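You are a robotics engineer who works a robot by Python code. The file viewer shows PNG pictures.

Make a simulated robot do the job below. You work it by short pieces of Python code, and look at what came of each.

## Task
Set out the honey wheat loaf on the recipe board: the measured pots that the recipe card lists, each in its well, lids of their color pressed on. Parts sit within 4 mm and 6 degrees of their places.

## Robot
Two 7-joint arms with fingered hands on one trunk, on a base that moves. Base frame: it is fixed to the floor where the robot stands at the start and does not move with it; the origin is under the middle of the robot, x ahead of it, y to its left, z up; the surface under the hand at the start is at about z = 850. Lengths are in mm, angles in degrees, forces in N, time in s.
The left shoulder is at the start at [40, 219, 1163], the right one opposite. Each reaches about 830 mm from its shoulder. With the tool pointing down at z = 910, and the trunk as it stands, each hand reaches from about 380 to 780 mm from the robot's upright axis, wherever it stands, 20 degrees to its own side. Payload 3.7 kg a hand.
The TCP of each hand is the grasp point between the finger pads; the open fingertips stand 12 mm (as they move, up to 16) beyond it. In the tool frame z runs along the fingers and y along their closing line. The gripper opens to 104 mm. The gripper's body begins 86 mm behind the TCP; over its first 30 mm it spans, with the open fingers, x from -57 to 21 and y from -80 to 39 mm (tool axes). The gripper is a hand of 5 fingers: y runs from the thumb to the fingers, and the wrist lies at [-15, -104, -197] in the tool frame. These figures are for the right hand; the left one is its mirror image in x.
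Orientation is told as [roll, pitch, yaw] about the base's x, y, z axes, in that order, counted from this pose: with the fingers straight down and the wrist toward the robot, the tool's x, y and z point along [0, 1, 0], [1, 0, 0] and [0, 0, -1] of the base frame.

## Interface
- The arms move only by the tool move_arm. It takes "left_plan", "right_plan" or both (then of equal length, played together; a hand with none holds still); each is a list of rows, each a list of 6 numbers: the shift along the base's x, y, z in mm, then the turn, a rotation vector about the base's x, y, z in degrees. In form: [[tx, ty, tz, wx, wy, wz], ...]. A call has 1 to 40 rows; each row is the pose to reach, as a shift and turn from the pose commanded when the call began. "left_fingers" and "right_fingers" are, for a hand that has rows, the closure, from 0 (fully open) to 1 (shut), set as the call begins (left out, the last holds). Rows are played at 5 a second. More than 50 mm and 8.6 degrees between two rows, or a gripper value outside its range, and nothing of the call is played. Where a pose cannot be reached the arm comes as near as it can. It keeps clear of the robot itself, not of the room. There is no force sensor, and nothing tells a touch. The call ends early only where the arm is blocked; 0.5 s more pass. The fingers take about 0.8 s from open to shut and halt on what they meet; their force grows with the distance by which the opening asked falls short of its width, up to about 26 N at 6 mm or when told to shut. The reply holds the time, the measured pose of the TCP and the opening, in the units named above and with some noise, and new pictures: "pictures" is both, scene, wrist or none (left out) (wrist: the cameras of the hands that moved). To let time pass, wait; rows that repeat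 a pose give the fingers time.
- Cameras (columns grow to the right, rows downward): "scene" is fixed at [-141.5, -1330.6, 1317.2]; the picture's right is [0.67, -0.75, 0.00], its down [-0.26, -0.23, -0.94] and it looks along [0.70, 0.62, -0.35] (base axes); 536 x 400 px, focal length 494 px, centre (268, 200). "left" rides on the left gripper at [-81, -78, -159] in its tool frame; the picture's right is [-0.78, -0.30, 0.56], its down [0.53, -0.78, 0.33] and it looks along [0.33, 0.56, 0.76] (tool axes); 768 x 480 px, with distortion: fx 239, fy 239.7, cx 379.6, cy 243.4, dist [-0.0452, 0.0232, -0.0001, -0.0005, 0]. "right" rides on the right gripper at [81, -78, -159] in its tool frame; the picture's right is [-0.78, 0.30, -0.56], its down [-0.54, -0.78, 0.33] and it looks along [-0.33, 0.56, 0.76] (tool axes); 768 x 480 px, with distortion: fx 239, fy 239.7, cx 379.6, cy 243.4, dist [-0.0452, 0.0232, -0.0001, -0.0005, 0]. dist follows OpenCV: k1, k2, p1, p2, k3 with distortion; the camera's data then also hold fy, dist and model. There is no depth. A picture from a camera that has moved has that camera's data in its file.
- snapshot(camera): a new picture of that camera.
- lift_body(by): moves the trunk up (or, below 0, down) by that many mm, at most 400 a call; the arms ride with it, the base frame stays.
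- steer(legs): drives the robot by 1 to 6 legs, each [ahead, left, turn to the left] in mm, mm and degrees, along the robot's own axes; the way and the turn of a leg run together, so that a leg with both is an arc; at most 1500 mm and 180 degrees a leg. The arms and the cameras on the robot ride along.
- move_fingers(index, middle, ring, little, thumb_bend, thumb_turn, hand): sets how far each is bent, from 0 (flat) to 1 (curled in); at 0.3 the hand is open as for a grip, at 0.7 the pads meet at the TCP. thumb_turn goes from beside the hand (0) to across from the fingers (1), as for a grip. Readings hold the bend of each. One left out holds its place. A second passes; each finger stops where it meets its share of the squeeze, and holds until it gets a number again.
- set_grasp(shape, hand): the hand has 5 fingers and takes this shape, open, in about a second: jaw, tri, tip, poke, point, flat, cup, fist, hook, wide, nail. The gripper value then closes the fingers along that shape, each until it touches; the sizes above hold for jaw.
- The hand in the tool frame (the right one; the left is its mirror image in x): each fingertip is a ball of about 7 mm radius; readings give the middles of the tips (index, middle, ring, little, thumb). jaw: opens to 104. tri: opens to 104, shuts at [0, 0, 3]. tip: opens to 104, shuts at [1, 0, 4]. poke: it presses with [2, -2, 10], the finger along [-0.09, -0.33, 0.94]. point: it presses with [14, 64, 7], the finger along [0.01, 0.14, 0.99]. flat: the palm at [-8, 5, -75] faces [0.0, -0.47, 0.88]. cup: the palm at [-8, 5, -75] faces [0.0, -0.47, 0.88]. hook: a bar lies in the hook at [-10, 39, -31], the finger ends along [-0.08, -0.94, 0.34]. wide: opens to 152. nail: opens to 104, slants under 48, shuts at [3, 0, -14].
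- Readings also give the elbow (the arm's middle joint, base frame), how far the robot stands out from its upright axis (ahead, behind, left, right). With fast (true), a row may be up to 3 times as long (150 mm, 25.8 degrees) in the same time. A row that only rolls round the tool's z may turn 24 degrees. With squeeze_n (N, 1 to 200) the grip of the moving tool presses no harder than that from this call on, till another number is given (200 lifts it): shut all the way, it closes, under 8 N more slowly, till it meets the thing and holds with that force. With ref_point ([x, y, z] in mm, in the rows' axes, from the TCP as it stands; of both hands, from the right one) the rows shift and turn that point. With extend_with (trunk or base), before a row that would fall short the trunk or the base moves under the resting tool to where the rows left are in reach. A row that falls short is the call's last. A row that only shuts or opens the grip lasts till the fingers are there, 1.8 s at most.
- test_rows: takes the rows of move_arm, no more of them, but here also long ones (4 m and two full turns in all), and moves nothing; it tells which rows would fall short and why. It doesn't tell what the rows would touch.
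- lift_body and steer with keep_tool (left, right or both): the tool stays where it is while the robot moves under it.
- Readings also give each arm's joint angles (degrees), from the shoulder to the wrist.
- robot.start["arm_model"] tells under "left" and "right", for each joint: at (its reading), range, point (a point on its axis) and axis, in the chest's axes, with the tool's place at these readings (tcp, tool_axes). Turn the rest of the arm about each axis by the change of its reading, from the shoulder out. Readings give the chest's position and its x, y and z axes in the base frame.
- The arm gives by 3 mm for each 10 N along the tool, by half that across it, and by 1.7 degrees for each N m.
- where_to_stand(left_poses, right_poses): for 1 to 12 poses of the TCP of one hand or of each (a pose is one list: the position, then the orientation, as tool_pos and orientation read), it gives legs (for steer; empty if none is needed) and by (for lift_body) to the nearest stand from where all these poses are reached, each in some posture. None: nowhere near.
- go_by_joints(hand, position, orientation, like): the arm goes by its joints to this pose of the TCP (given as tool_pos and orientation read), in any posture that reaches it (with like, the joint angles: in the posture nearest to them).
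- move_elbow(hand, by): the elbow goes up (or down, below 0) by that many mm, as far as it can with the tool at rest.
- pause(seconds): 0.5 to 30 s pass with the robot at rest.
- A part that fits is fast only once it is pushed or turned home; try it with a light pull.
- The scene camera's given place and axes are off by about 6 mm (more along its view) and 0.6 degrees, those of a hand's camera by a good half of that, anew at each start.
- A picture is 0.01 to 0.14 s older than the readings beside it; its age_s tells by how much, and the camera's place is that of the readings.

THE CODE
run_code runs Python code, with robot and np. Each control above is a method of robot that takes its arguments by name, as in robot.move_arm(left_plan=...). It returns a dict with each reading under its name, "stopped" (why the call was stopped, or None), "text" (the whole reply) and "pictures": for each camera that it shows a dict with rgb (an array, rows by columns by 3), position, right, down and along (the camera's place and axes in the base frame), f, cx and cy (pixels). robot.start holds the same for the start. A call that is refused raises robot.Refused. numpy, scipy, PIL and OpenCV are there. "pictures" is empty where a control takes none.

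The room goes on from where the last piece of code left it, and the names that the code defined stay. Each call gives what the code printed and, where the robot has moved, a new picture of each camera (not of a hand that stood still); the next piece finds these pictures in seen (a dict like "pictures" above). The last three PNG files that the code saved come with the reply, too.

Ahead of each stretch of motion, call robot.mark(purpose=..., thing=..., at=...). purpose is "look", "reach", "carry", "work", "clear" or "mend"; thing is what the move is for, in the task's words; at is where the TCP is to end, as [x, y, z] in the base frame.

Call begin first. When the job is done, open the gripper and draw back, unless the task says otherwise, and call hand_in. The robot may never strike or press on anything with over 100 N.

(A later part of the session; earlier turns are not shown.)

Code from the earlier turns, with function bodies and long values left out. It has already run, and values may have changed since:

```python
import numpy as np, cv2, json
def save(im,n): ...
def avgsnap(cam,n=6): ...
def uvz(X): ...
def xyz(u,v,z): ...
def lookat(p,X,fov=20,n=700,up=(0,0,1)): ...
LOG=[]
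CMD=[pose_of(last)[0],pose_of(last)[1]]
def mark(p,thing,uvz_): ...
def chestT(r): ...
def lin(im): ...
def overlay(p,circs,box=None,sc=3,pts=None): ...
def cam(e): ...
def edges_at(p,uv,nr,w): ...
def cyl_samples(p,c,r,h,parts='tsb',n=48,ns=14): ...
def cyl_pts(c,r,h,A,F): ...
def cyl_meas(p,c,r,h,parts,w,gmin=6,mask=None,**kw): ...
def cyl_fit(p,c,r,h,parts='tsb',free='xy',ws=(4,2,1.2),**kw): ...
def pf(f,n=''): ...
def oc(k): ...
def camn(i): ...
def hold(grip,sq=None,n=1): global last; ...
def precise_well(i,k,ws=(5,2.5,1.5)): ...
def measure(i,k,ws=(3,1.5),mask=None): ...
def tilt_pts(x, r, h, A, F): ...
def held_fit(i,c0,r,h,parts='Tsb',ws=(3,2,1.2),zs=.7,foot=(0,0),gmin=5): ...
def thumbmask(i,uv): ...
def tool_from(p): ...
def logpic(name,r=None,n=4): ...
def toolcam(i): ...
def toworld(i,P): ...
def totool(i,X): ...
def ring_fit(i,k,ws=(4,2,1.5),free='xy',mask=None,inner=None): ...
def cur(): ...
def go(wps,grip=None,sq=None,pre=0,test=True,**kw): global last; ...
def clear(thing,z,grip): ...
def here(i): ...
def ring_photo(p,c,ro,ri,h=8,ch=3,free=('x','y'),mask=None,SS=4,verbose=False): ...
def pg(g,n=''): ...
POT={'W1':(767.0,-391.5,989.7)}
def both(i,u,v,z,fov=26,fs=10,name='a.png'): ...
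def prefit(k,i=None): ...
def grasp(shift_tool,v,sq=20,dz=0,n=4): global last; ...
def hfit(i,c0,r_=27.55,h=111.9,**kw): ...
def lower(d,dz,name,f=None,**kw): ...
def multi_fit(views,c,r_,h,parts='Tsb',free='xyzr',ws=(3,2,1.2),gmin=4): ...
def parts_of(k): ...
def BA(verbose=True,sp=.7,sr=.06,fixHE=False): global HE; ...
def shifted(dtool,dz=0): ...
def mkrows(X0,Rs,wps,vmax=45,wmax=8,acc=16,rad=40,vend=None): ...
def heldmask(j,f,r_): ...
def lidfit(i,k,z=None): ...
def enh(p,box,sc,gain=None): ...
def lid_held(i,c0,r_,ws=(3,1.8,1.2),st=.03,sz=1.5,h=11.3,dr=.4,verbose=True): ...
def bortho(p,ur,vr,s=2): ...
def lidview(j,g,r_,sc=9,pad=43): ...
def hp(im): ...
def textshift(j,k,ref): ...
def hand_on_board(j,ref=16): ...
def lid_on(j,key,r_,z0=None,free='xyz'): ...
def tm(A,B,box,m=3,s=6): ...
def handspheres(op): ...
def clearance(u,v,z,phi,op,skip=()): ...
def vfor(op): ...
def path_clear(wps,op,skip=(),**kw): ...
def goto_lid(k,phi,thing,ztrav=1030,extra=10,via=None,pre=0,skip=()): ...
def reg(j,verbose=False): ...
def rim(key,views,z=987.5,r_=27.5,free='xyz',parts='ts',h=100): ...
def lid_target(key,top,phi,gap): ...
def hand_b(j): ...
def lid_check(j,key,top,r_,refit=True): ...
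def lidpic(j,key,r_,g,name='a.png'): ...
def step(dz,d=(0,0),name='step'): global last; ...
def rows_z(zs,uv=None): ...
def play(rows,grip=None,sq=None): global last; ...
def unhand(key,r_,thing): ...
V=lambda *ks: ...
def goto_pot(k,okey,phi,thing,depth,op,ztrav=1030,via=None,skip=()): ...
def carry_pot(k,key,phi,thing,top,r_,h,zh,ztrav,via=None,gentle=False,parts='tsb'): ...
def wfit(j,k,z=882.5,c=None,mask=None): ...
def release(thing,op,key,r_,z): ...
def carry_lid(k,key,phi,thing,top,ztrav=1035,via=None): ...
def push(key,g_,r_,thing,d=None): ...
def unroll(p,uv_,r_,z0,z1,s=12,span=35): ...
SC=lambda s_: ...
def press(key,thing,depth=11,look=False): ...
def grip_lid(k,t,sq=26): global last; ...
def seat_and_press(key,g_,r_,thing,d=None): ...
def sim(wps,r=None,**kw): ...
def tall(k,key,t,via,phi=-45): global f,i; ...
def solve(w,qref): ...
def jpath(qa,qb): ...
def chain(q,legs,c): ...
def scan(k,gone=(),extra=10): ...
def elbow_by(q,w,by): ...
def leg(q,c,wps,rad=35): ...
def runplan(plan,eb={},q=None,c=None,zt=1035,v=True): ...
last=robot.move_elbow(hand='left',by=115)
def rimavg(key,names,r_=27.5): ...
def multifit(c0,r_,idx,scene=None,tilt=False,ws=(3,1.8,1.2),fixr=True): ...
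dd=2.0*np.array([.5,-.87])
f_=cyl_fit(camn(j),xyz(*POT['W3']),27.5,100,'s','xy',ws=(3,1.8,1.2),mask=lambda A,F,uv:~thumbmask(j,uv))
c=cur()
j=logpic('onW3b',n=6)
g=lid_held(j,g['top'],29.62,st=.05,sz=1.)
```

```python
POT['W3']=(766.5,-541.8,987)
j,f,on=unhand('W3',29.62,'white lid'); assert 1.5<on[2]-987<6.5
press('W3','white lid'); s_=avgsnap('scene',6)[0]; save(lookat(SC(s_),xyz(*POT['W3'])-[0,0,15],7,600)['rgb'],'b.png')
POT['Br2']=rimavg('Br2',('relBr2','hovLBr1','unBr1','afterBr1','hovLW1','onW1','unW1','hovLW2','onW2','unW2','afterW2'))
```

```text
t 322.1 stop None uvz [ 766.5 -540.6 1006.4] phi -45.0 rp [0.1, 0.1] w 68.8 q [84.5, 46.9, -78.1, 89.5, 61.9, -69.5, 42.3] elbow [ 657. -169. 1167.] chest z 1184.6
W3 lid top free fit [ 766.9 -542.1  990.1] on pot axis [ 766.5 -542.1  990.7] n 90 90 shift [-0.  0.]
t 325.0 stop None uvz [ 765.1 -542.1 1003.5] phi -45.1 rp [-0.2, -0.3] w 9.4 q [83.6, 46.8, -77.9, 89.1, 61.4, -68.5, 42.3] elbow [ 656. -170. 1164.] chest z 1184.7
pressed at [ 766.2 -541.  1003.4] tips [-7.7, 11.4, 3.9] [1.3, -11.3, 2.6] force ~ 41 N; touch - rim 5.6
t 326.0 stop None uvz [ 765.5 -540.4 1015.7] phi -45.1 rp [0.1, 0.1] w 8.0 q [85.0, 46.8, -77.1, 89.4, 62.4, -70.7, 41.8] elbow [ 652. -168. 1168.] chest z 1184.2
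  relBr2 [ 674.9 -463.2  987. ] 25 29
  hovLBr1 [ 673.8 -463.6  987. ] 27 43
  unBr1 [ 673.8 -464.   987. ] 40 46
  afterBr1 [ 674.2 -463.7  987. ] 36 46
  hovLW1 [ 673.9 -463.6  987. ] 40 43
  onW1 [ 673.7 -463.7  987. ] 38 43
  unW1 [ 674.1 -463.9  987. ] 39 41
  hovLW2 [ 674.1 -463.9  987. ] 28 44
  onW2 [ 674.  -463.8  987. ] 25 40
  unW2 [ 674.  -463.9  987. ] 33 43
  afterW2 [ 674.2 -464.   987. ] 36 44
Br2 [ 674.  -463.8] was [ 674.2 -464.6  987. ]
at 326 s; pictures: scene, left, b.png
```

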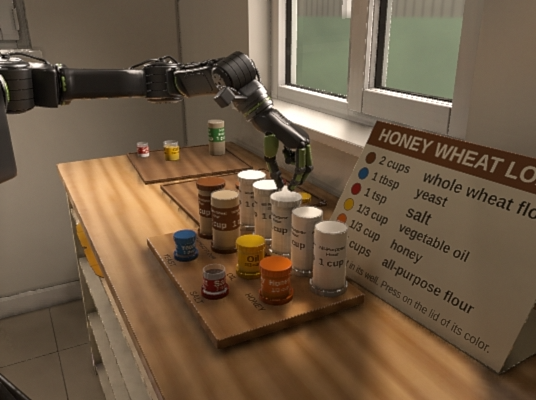

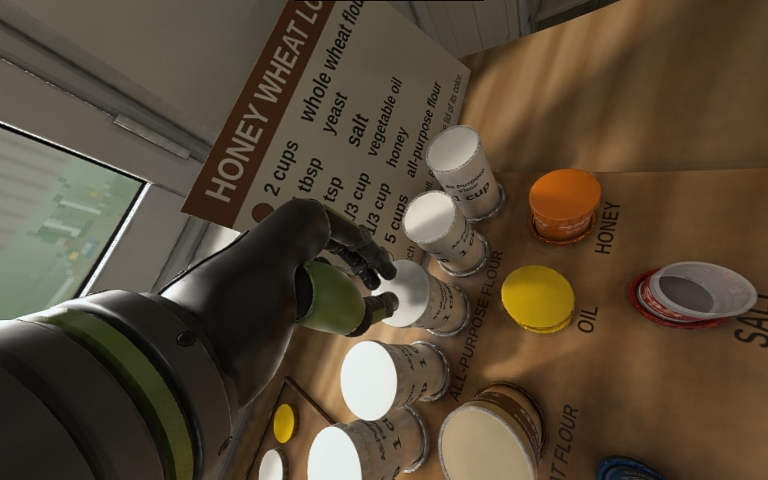

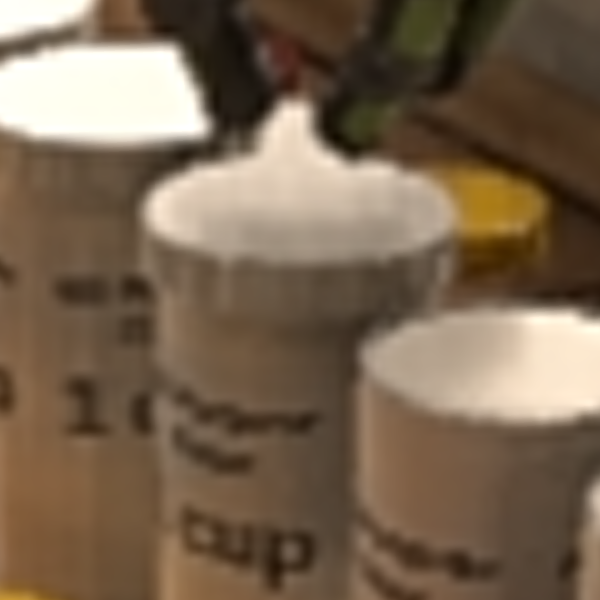

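```python
i,f,t=goto_lid('B2',-45,'brown lid',skip=('BW3',))
save(lookat(camn(i),f['c'],36,700)['rgb'],'a.png')
```

```text
rows 15 q [ 68.  91. -91.  72. 122. -35. -38.] j2max 95.0 j4 72.0 98.0 j6 -71.0 -35.0 err 0.0 elbow zmin 1172.0 forearm clear 158
path clearance (20, 'BW1') [807.0, -399.0, 1023.0, -45.0]
t 329.8 stop None uvz [ 890.2 -115.4  870.2] phi -45.1 rp [0.1, 0.1] w 71.6 q [60.2, 90.5, -84.1, 71.0, 122.7, -35.4, -39.4] elbow [ 563.   52. 1176.] chest z 1184.2
lidB2 (array([ 887.8, -117. ,  870.2]), 'r', np.float64(29.62), 'h', 0, 'n', 29, 39, 'e', np.float64(0.31))
in tool [-1.9 -0.9 -0. ] [ 889.8 -116.4  870.2  -45.1]
[[-9.3, 41.6, 4.1], [7.4, 42.0, 4.2], [25.6, -6.5, -55.7], [35.9, -8.2, -61.6], [-0.6, -43.0, 3.0]]
at 330 s; pictures: scene, left, a.png
```

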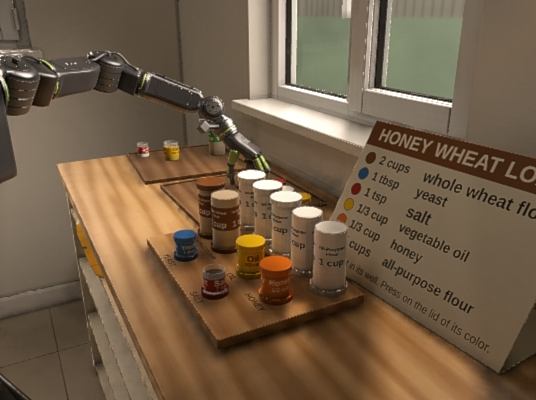

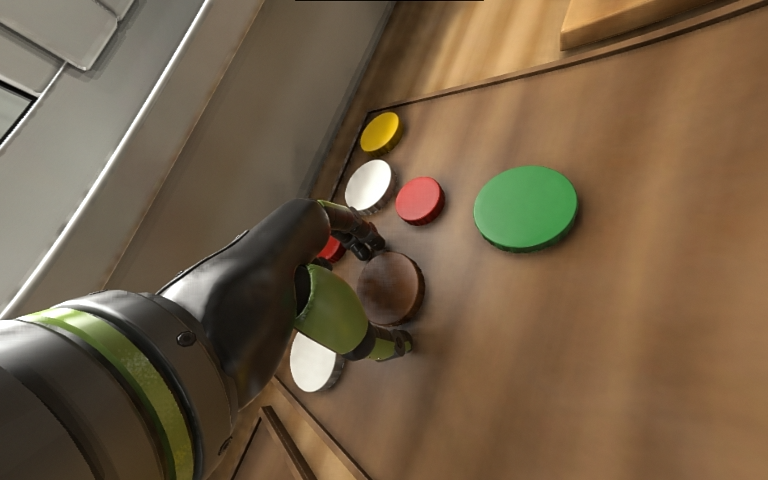

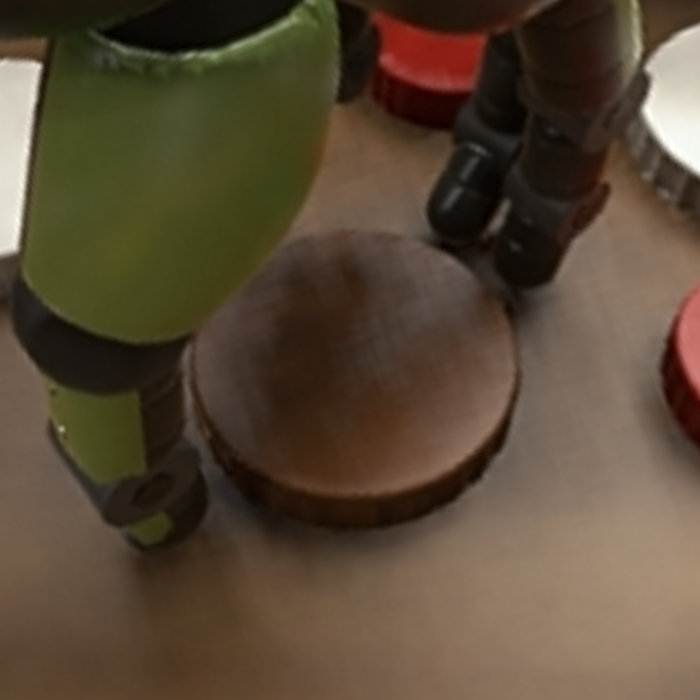

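```python
cp,cR=chestT(last)
q=np.array(last['left_joint angles']); c=cur(); w=POT['Br2']
q,c2,b=leg(q,c,[(c[0],c[1],1035,-45),(w[0],w[1],1035,-45),(w[0],w[1],991,-45)]); print(q.round(0),b)
runplan([('W4',-15,'W4'),('R1',-70,'salt'),('W5',-22,'W5')],q=q,c=c2)
ig,g=grip_lid('B2',t)
j,g=carry_lid('B2','Br2',-45,'brown lid',g['top'])
```

```text
[ 72.  59. -67. 120.  55. -79.  56.] {'E': np.float64(3.398742605720967e-06), 'zmin': np.float64(1136.1160361960888), 'j2': np.float64(95.95616303967705), 'j1': np.float64(61.56082813477583), 'dq': np.float64(9.971116979111699), 'ez': np.float64(1136.1160361960888)}
W4 -15 W4 lid [ 58.  89. -82.  62. 103. -31.  -2.] 1173 dq 9 | pot [ 79.  31. -69.  74.  54. -72.  39.] 1136 j1min 59 dq 8 err 0.0
R1 -70 salt lid [ 50.  78. -62.  62. 121. -53. -59.] 1137 dq 11 | pot [ 69.  32. -75. 104.  44. -74.  54.] 1086 j1min 52 dq 10 err 0.0
W5 -22 W5 lid [ 56.  73. -66.  66.  75. -42.  17.] 1130 dq 8 | pot [ 82.  15. -69.  51.  53. -68.  33.] 1147 j1min 57 dq 8 err 0.0
t 331.8 stop None uvz [ 885.6 -119.5  870.2] phi -45.1 rp [0.1, 0.1] w 52.9 q [60.1, 90.8, -84.1, 72.4, 121.7, -34.8, -38.0] elbow [ 565.   51. 1183.] chest z 1184.2
tips [[-9.7, 33.6, 4.0], [9.3, 32.9, 3.2], [24.8, -4.8, -64.0], [35.7, -6.5, -70.3], [0.3, -35.4, 3.4]]
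lid in tool [ 0.8 -0.3  0.6] tilt [-0.1 -0.4] n 76 80 top [ 885.7 -118.4  870.2] mouth [ 885.6 -118.3  858.9] hand [ 885.3 -119.2  870.8  -45. ]
rows 15 q [ 73.  59. -66. 120.  57. -81.  55.] j2max 96.0 j4 74.0 120.0 j6 -83.0 -37.0 err 0.0 elbow zmin 1140.0 forearm clear 152
path clearance (21, 'BBr1') [674.0, -465.0, 1005.0, -45.0]
t 336.3 stop None uvz [ 674.7 -464.  1005.2] phi -45.1 rp [0.1, 0.1] w 52.9 q [74.4, 59.8, -66.9, 119.6, 57.6, -80.6, 54.8] elbow [ 642.  -95. 1142.] chest z 1180.3
lid in tool [ 0.5 -0.6  0.4] tilt [-0.8 -0.7] n 77 84 top [ 674.1 -463.7 1004.2] mouth [ 673.9 -463.7  992.9] hand [ 674.7 -464.6 1004.6  -44.9]
registered True hand [ 674.2 -464.5 1004.6] cmd [ 673.6 -464.6 1005.1] lid-pot [ 0.1  0.2 17.2]
[[-7.3, 33.4, 4.5], [9.2, 33.0, 4.3], [24.5, -5.2, -64.9], [36.8, -6.0, -70.5], [-0.3, -36.2, 3.0]]
at 336 s; pictures: scene, left, b.png, a.png
```

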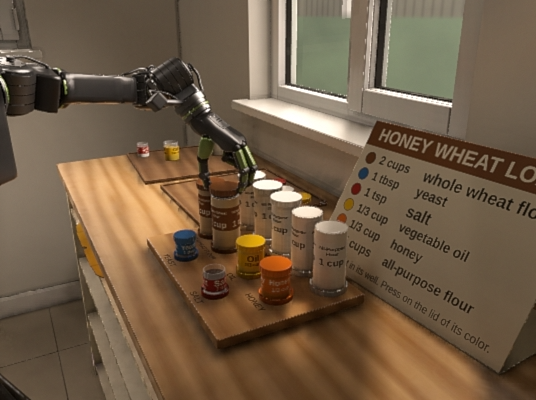

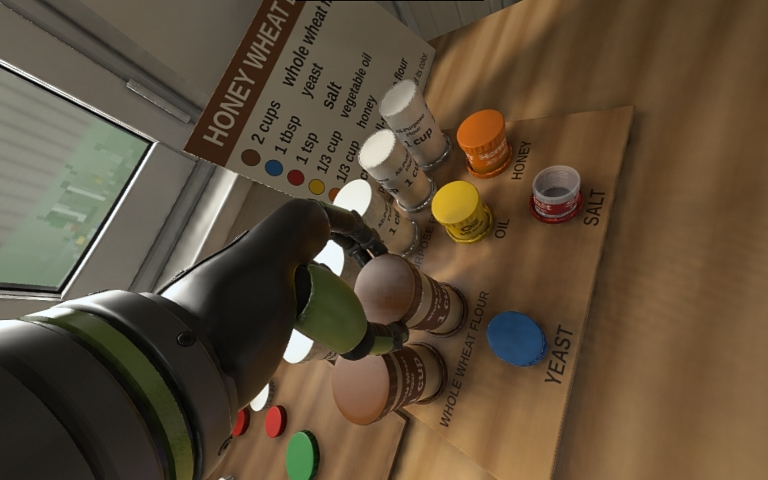

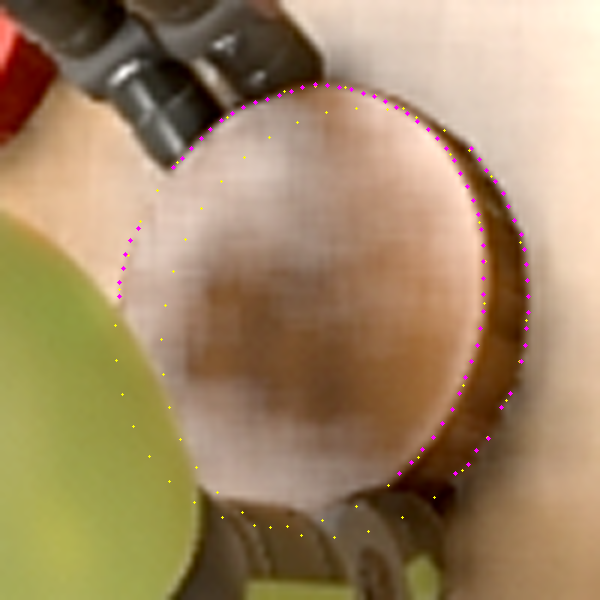

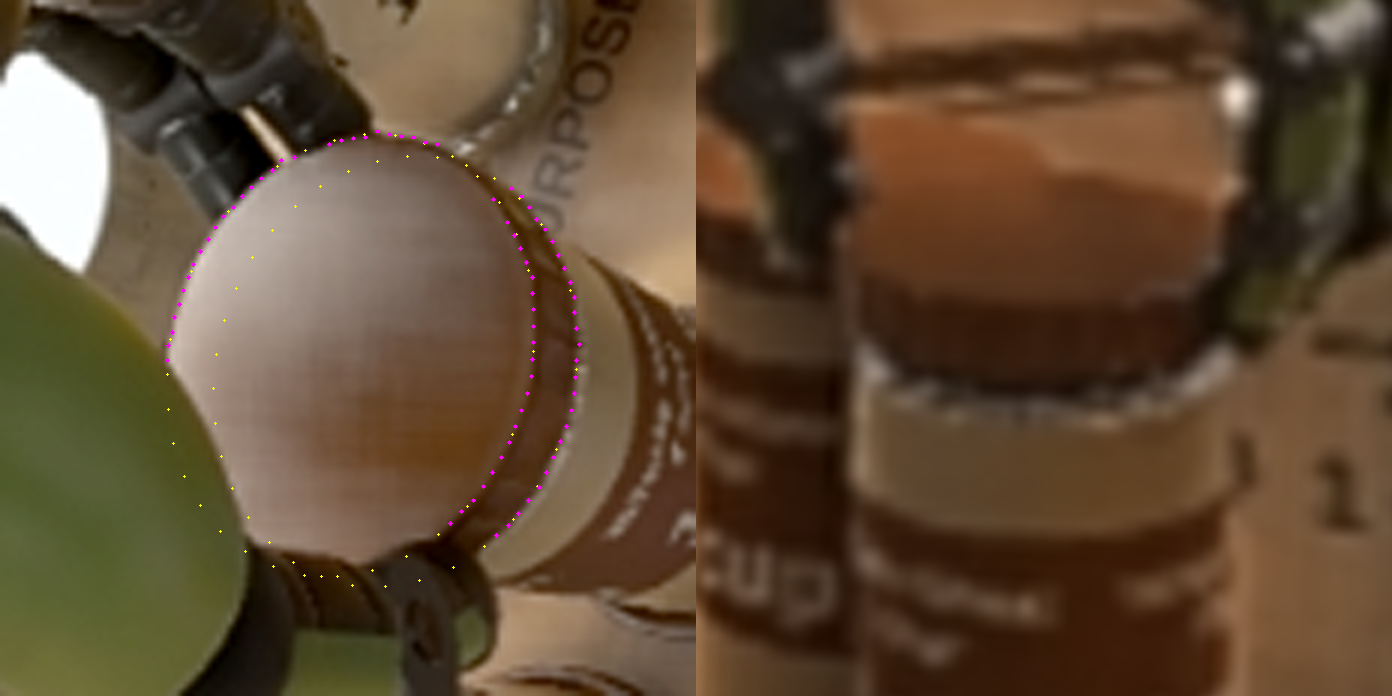

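```python
seat_and_press('Br2',g,29.62,'brown lid',d=np.array([.1,-.6]))
```

```text
shift [ 0.1 -0.6] down 13.2
t 338.1 stop None uvz [ 673.6 -465.8  989.9] phi -45.2 rp [0.1, -0.1] w 53.0 q [72.4, 60.0, -67.6, 119.6, 55.5, -78.7, 55.4] elbow [ 640.  -92. 1137.] chest z 1181.3
lid in tool [ 0.2 -1.3 -1.2] tilt [-1.5 -0.8] n 72 80 top [ 674.  -463.7  991.5] mouth [ 673.7 -463.8  980.2] hand [ 673.4 -465.   989.9  -45.1]
give 2.9 lid-pot [0.  0.1 4.5]
t 339.4 stop None uvz [ 675.3 -463.6 1006. ] phi -45.0 rp [0.0, 0.0] w 68.1 q [74.2, 59.8, -66.3, 119.5, 57.8, -80.8, 54.4] elbow [ 642.  -94. 1142.] chest z 1181.0
Br2 lid top free fit [ 675.6 -464.   989.1] on pot axis [ 674.  -464.   991.5] n 71 85 shift [-0. -0.]
t 342.5 stop None uvz [ 672.4 -464.5 1003.7] phi -45.0 rp [0.0, -0.3] w 9.7 q [73.3, 59.9, -66.3, 119.5, 57.0, -79.9, 54.6] elbow [ 645.  -95. 1141.] chest z 1181.3
pressed at [ 673.9 -463.3 1002.7] tips [-8.6, 11.0, 3.0] [1.4, -10.9, 2.3] force ~ 41 N; touch - rim 6.0
t 343.6 stop None uvz [ 674.6 -464.  1016.7] phi -45.0 rp [0.1, 0.1] w 9.0 q [74.9, 59.6, -65.2, 119.5, 59.0, -82.2, 54.0] elbow [ 643.  -96. 1141.] chest z 1181.8
at 344 s; pictures: scene, left, a.png, b.png
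```

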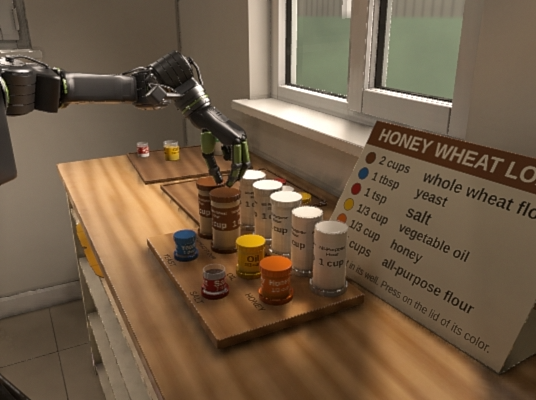

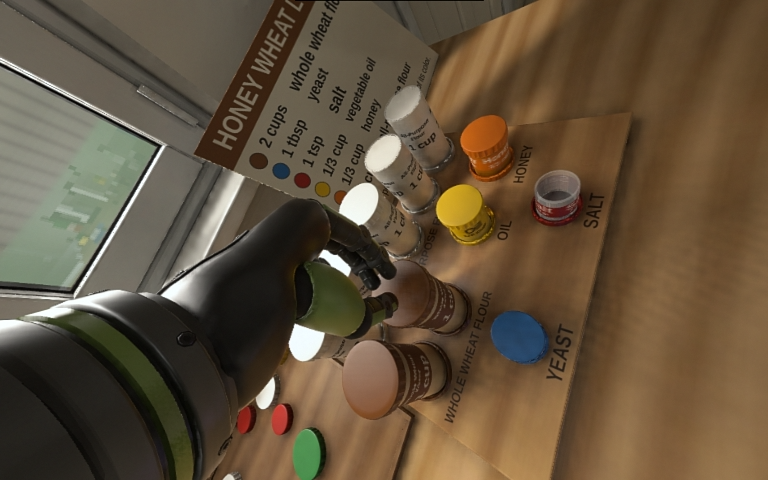

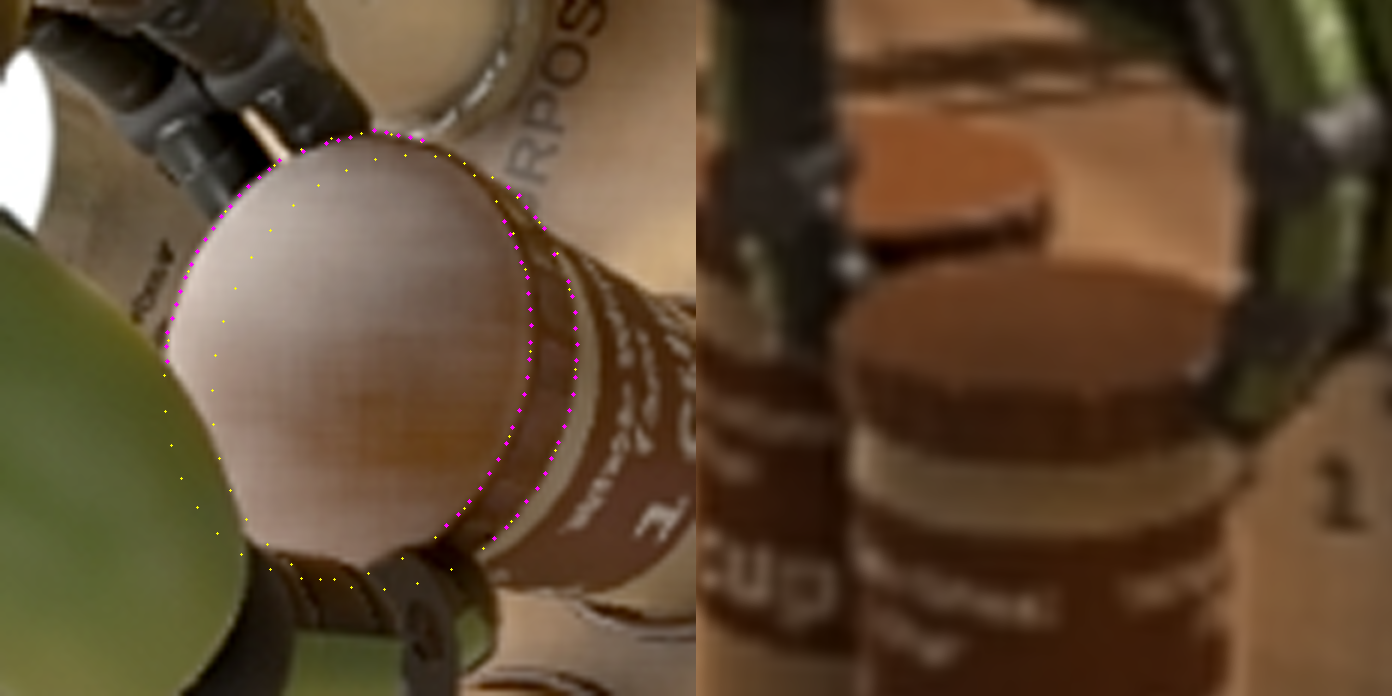

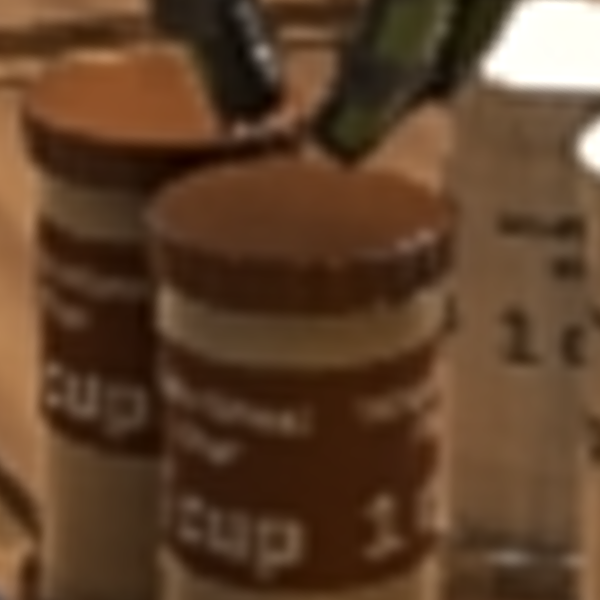

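```python
POT['W4']=rimavg('W4',('relW4','hovW5','setW5','relW5','hovLW3','onW3','easeW3','onW3b','unW3','pressW3'))
i,f,t=goto_lid('W4',-15,'white lid',skip=('BBr2',))
save(lookat(camn(i),f['c'],36,700)['rgb'],'a.png')
```

```text
relW4 [ 766.7 -617.1  987. ] 26 30
  hovW5 [ 767.4 -617.3  987. ] 15 26
  setW5 [ 767.3 -618.2  987. ] 19 23
  relW5 [ 767.3 -619.4  987. ] 13 17
  hovLW3 [ 765.6 -617.2  987. ] 38 42
  onW3 [ 765.2 -617.4  987. ] 34 47
  easeW3 [ 765.3 -617.3  987. ] 34 44
  onW3b [ 764.9 -617.4  987. ] 31 41
  unW3 [ 765.4 -617.4  987. ] 35 44
  pressW3 [ 765.4 -617.   987. ] 36 43
W4 [ 765.4 -617.3] was [ 766.  -617.7  987. ]
rows 16 q [ 57.  89. -81.  62. 103. -32.  -3.] j2max 98.0 j4 62.0 120.0 j6 -83.0 -32.0 err 0.0 elbow zmin 1148.0 forearm clear 171
path clearance (22, 'BW1') [752.0, -338.0, 1024.0, -36.0]
t 348.0 stop None uvz [937.4 -36.9 869.9] phi -15.3 rp [0.0, 0.1] w 70.1 q [50.4, 89.0, -74.2, 61.6, 103.7, -32.1, -3.8] elbow [ 565.   46. 1173.] chest z 1182.0
lidW4 (array([936.5, -40.7, 870.2]), 'r', np.float64(29.62), 'h', 0, 'n', 38, 41, 'e', np.float64(0.21))
in tool [-1.4 -0.4 -0.3] [937.2 -39.5 869.9 -15.2]
[[-9.9, 41.7, 4.5], [9.2, 42.3, 3.8], [24.6, -6.2, -54.4], [35.8, -7.7, -62.6], [-0.4, -42.5, 3.1]]
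at 348 s; pictures: scene, left, a.png
```

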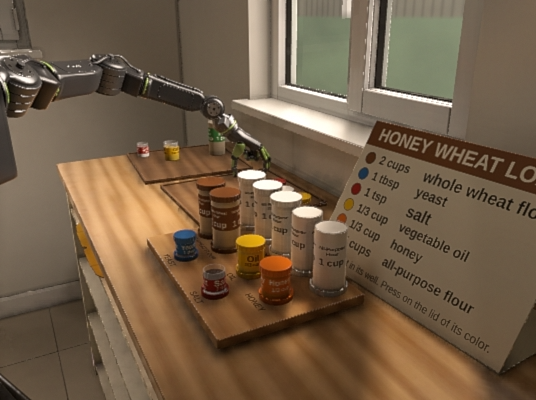

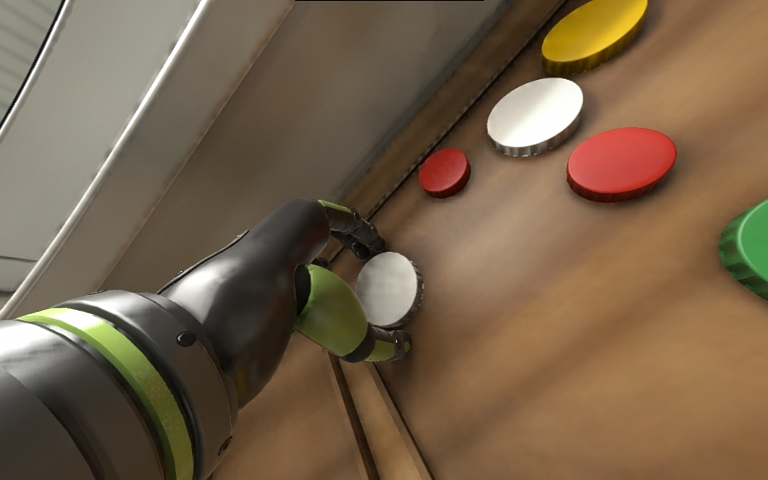

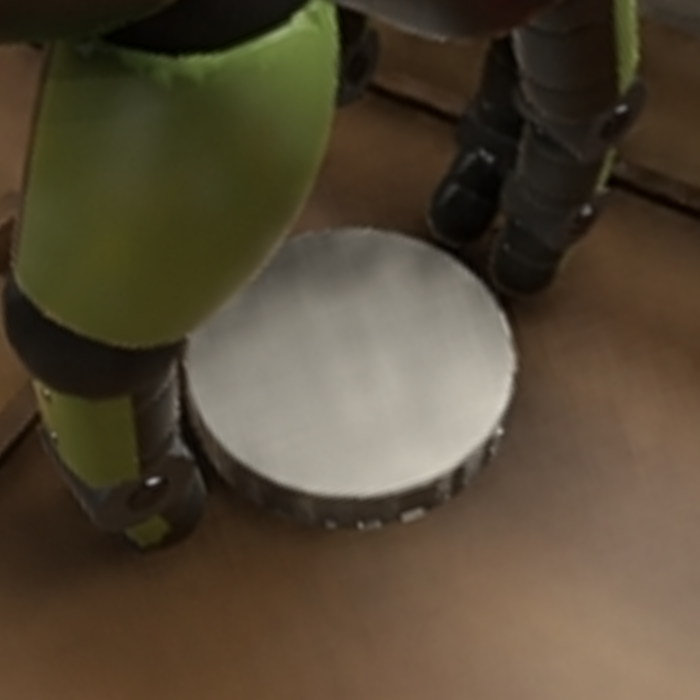

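```python
POT['W4']=(766.1,-618.0,987)
cp,cR=chestT(last)
q=np.array(last['left_joint angles']); c=cur(); w=POT['W4']
q,c2,b=leg(q,c,[(c[0],c[1],1035,-15),(w[0],w[1],1035,-45),(w[0],w[1],991,-45)]); print(q.round(0),b)
runplan([('R1',-70,'salt'),('W5',-22,'W5')],q=q,c=c2)
assert b['j1']>35 and b['E']<.5
ig,g=grip_lid('W4',t)
j,g=carry_lid('W4','W4',-45,'white lid',g['top'])
f_=cyl_fit(camn(j),xyz(*POT['W4']),27.5,100,'s','xy',ws=(3,1.8,1.2),mask=lambda A,F,uv:~thumbmask(j,uv)); print('side',uvz(f_['c']).round(1),f_['n'],f_['N'])
```

```text
[ 76.  29. -63.  73.  50. -74.  36.] {'E': np.float64(6.000859685182868e-06), 'zmin': np.float64(1120.1234562568961), 'j2': np.float64(94.3372671900032), 'j1': np.float64(51.715576717026764), 'dq': np.float64(8.207183253918402), 'ez': np.float64(1120.1234562568961)}
R1 -70 salt lid [ 44.  77. -52.  62. 117. -55. -58.] 1127 dq 11 | pot [ 65.  30. -70. 104.  42. -77.  51.] 1067 j1min 45 dq 10 err 0.0
W5 -22 W5 lid [ 50.  72. -57.  66.  72. -45.  16.] 1118 dq 8 | pot [ 80.  14. -64.  51.  48. -70.  31.] 1136 j1min 51 dq 8 err 0.0
t 349.3 stop None uvz [938.2 -40.7 871.3] phi -15.3 rp [0.0, 0.2] w 50.4 q [50.5, 89.1, -74.1, 62.1, 102.8, -32.3, -2.9] elbow [ 565.   46. 1173.] chest z 1182.0
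tips [[-9.4, 33.2, 4.7], [8.7, 34.5, 3.6], [25.5, -7.1, -59.9], [35.8, -6.8, -65.9], [0.2, -33.7, 3.8]]
lid in tool [2.  0.5 1. ] tilt [0.6 0.3] n 64 72 top [937.8 -38.7 870.2] mouth [937.8 -38.5 858.9] hand [936.8 -40.5 871.2 -15.2]
rows 20 q [ 77.  29. -63.  73.  51. -76.  36.] j2max 94.0 j4 64.0 95.0 j6 -81.0 -34.0 err 0.0 elbow zmin 1127.0 forearm clear 104
path clearance (12, 'BW5') [764.0, -619.0, 1005.0, -45.0]
t 354.7 stop None uvz [ 765.7 -619.7 1005.8] phi -44.8 rp [0.2, -0.1] w 52.4 q [76.8, 30.0, -62.5, 74.2, 50.8, -76.1, 36.2] elbow [ 641. -259. 1128.] chest z 1183.6
lid in tool [ 2.3 -0.6  1.1] tilt [-0.2 -0.1] n 71 78 top [ 766.4 -616.6 1005.2] mouth [ 766.4 -616.6  993.9] hand [ 765.3 -619.2 1006.6  -44.8]
registered True hand [ 765.2 -618.6 1006.4] cmd [ 764.4 -619.1 1005.5] lid-pot [ 0.3  1.4 18.2]
[[-9.4, 33.2, 4.7], [8.7, 34.5, 3.6], [24.7, -4.3, -65.7], [36.4, -5.3, -70.1], [-0.1, -35.3, 3.4]]
side [ 765.3 -617.5  987. ] 18 19
at 355 s; pictures: scene, left, b.png, a.png
```

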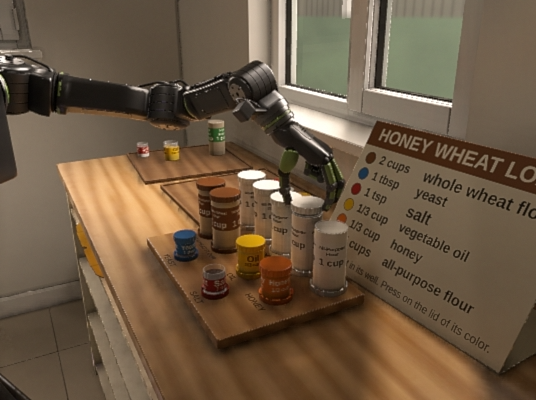

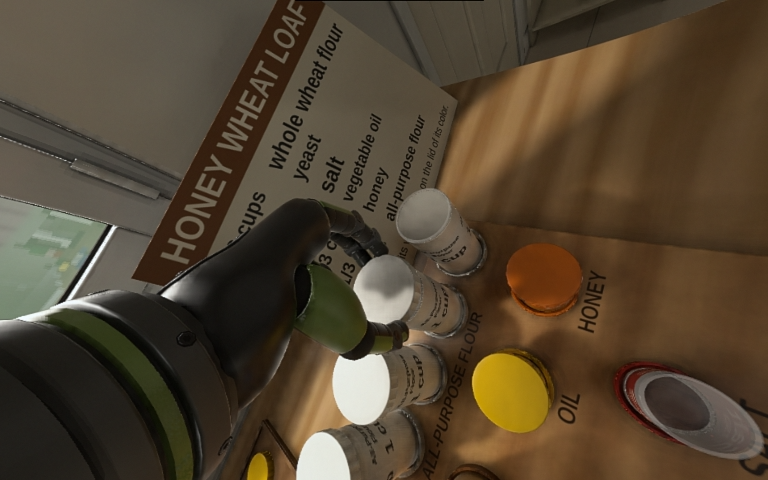

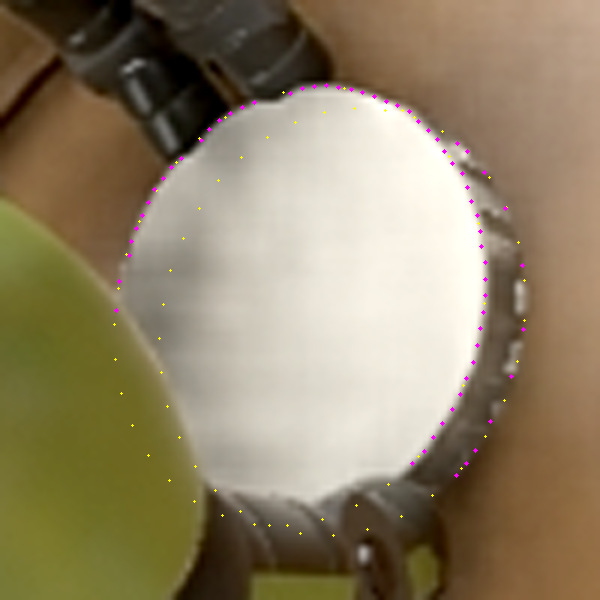

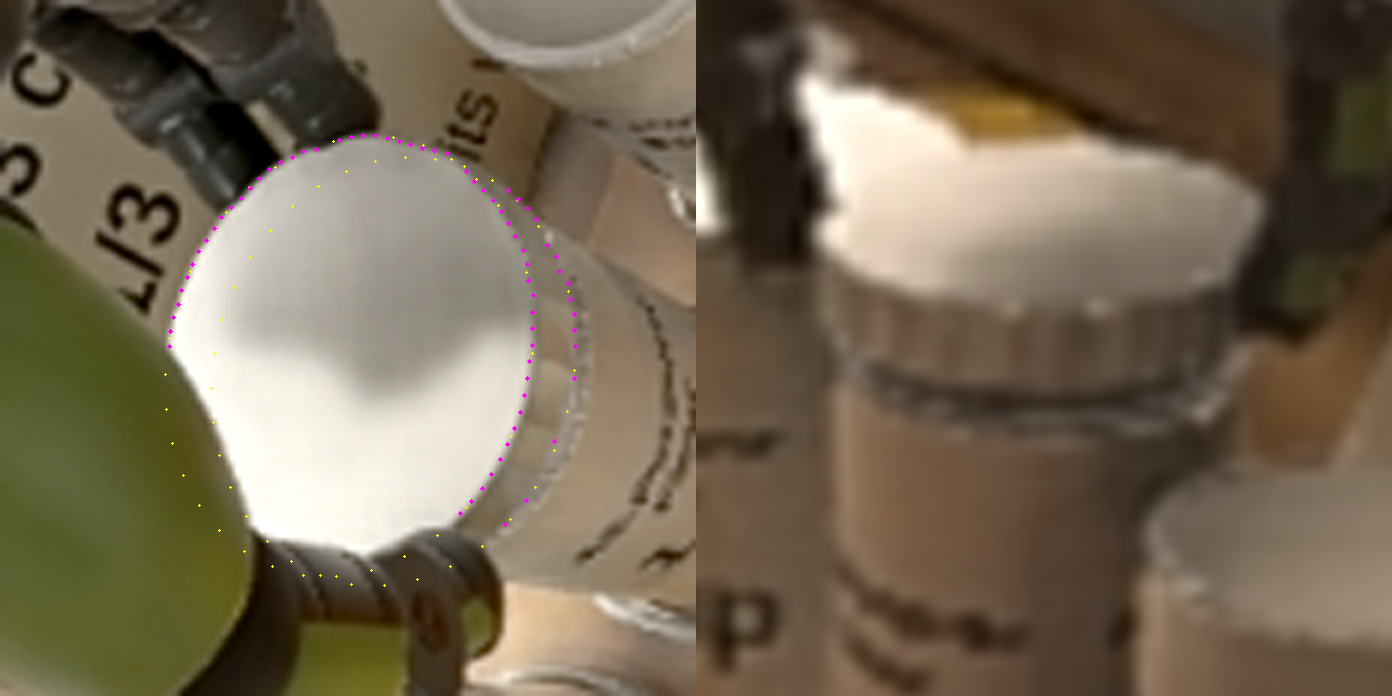

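```python
j,g2=push('W4',g,29.62,'white lid',np.array([-.6,-1.4]))
sc_on=avgsnap('scene',10)[0]
```

```text
shift [-0.6 -1.4] down 14.2
t 356.4 stop None uvz [ 763.9 -620.9  991.9] phi -44.8 rp [0.2, -0.1] w 53.1 q [75.1, 29.8, -62.8, 74.1, 49.6, -74.5, 36.7] elbow [ 637. -255. 1119.] chest z 1183.2
lid in tool [ 2.9 -0.1  1.2] tilt [-0.2  0.1] n 67 73 top [ 766.5 -617.5  990. ] mouth [ 766.6 -617.6  978.7] hand [ 764.9 -619.1  990.7  -44.9]
give 4.4 lid-pot [0.4 0.5 3. ]
at 356 s; pictures: scene, left, a.png
```

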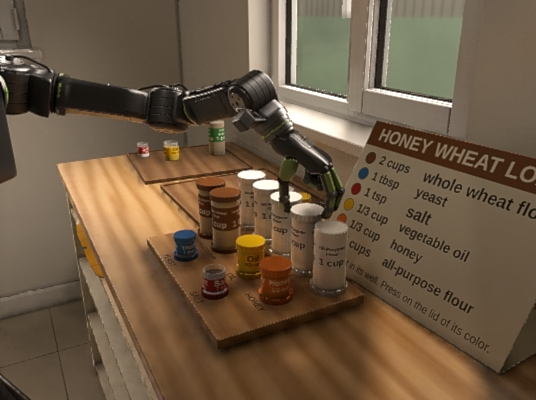

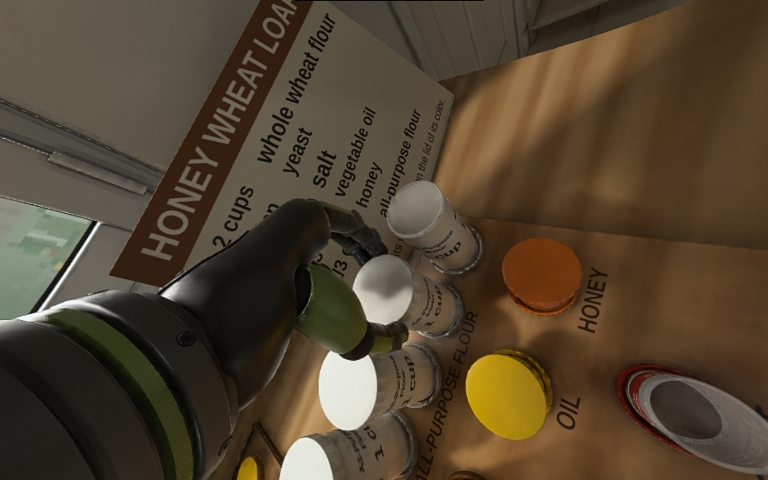

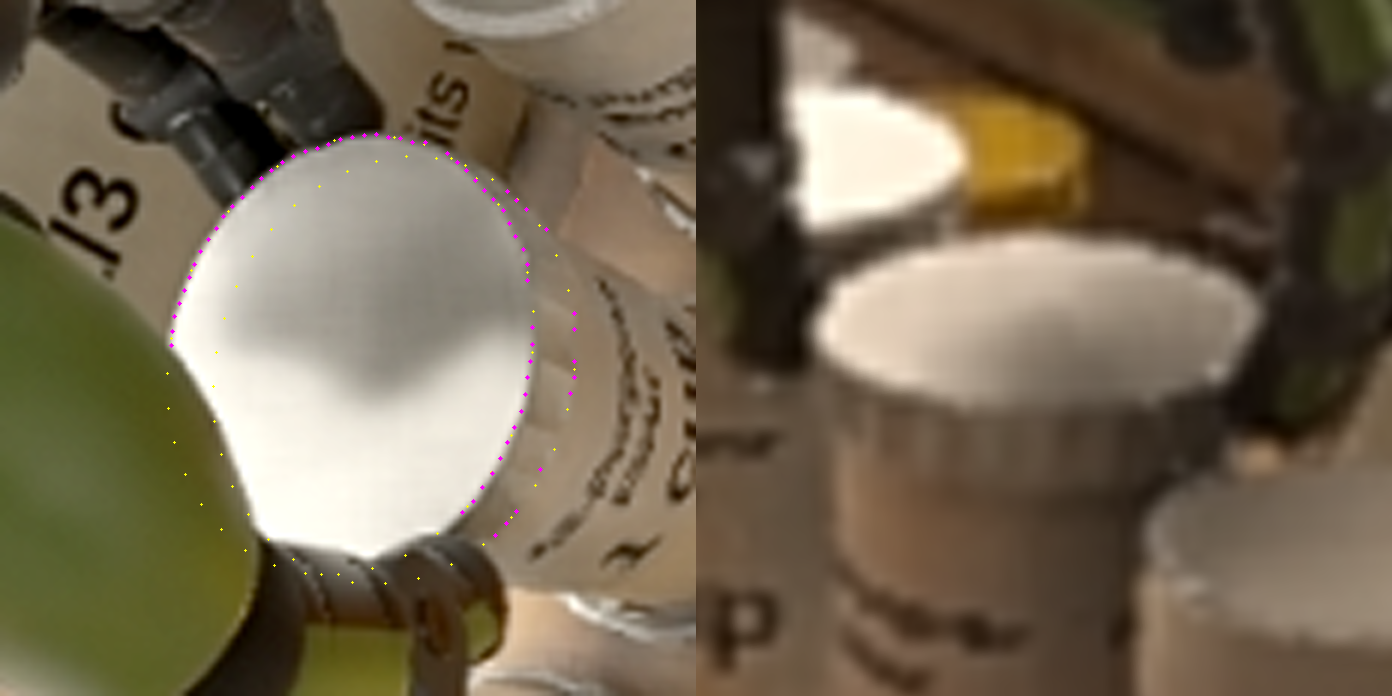

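```python
c=cur(); mark('work','white lid',(c[0],c[1],995))
play(rows_z([990,993,995.3],c[:2]))
j=logpic('pullW4',n=6); reg(j); print(hand_b(j).round(1)); sc_p=avgsnap('scene',10)[0]
X=xyz(*POT['W4'])-[0,0,40]
save(np.hstack([lookat(SC(s_),X,9,600)['rgb'] for s_ in (sc_on,sc_p)]),'a.png')
save(np.hstack([cv2.resize(np.ascontiguousarray(LOG[n]['p']['rgb'][240:360,350:480]),None,fx=5,fy=5,interpolation=cv2.INTER_CUBIC) for n in (j-1,j)]),'b.png')
```

```text
t 357.5 stop None uvz [ 764.2 -621.5  994.9] phi -44.7 rp [0.1, 0.2] w 52.6 q [75.6, 29.8, -62.5, 74.3, 49.9, -75.4, 36.6] elbow [ 638. -255. 1122.] chest z 1183.4
[ 764.2 -620.   995.6]
at 357 s; pictures: scene, left, a.png, b.png
```

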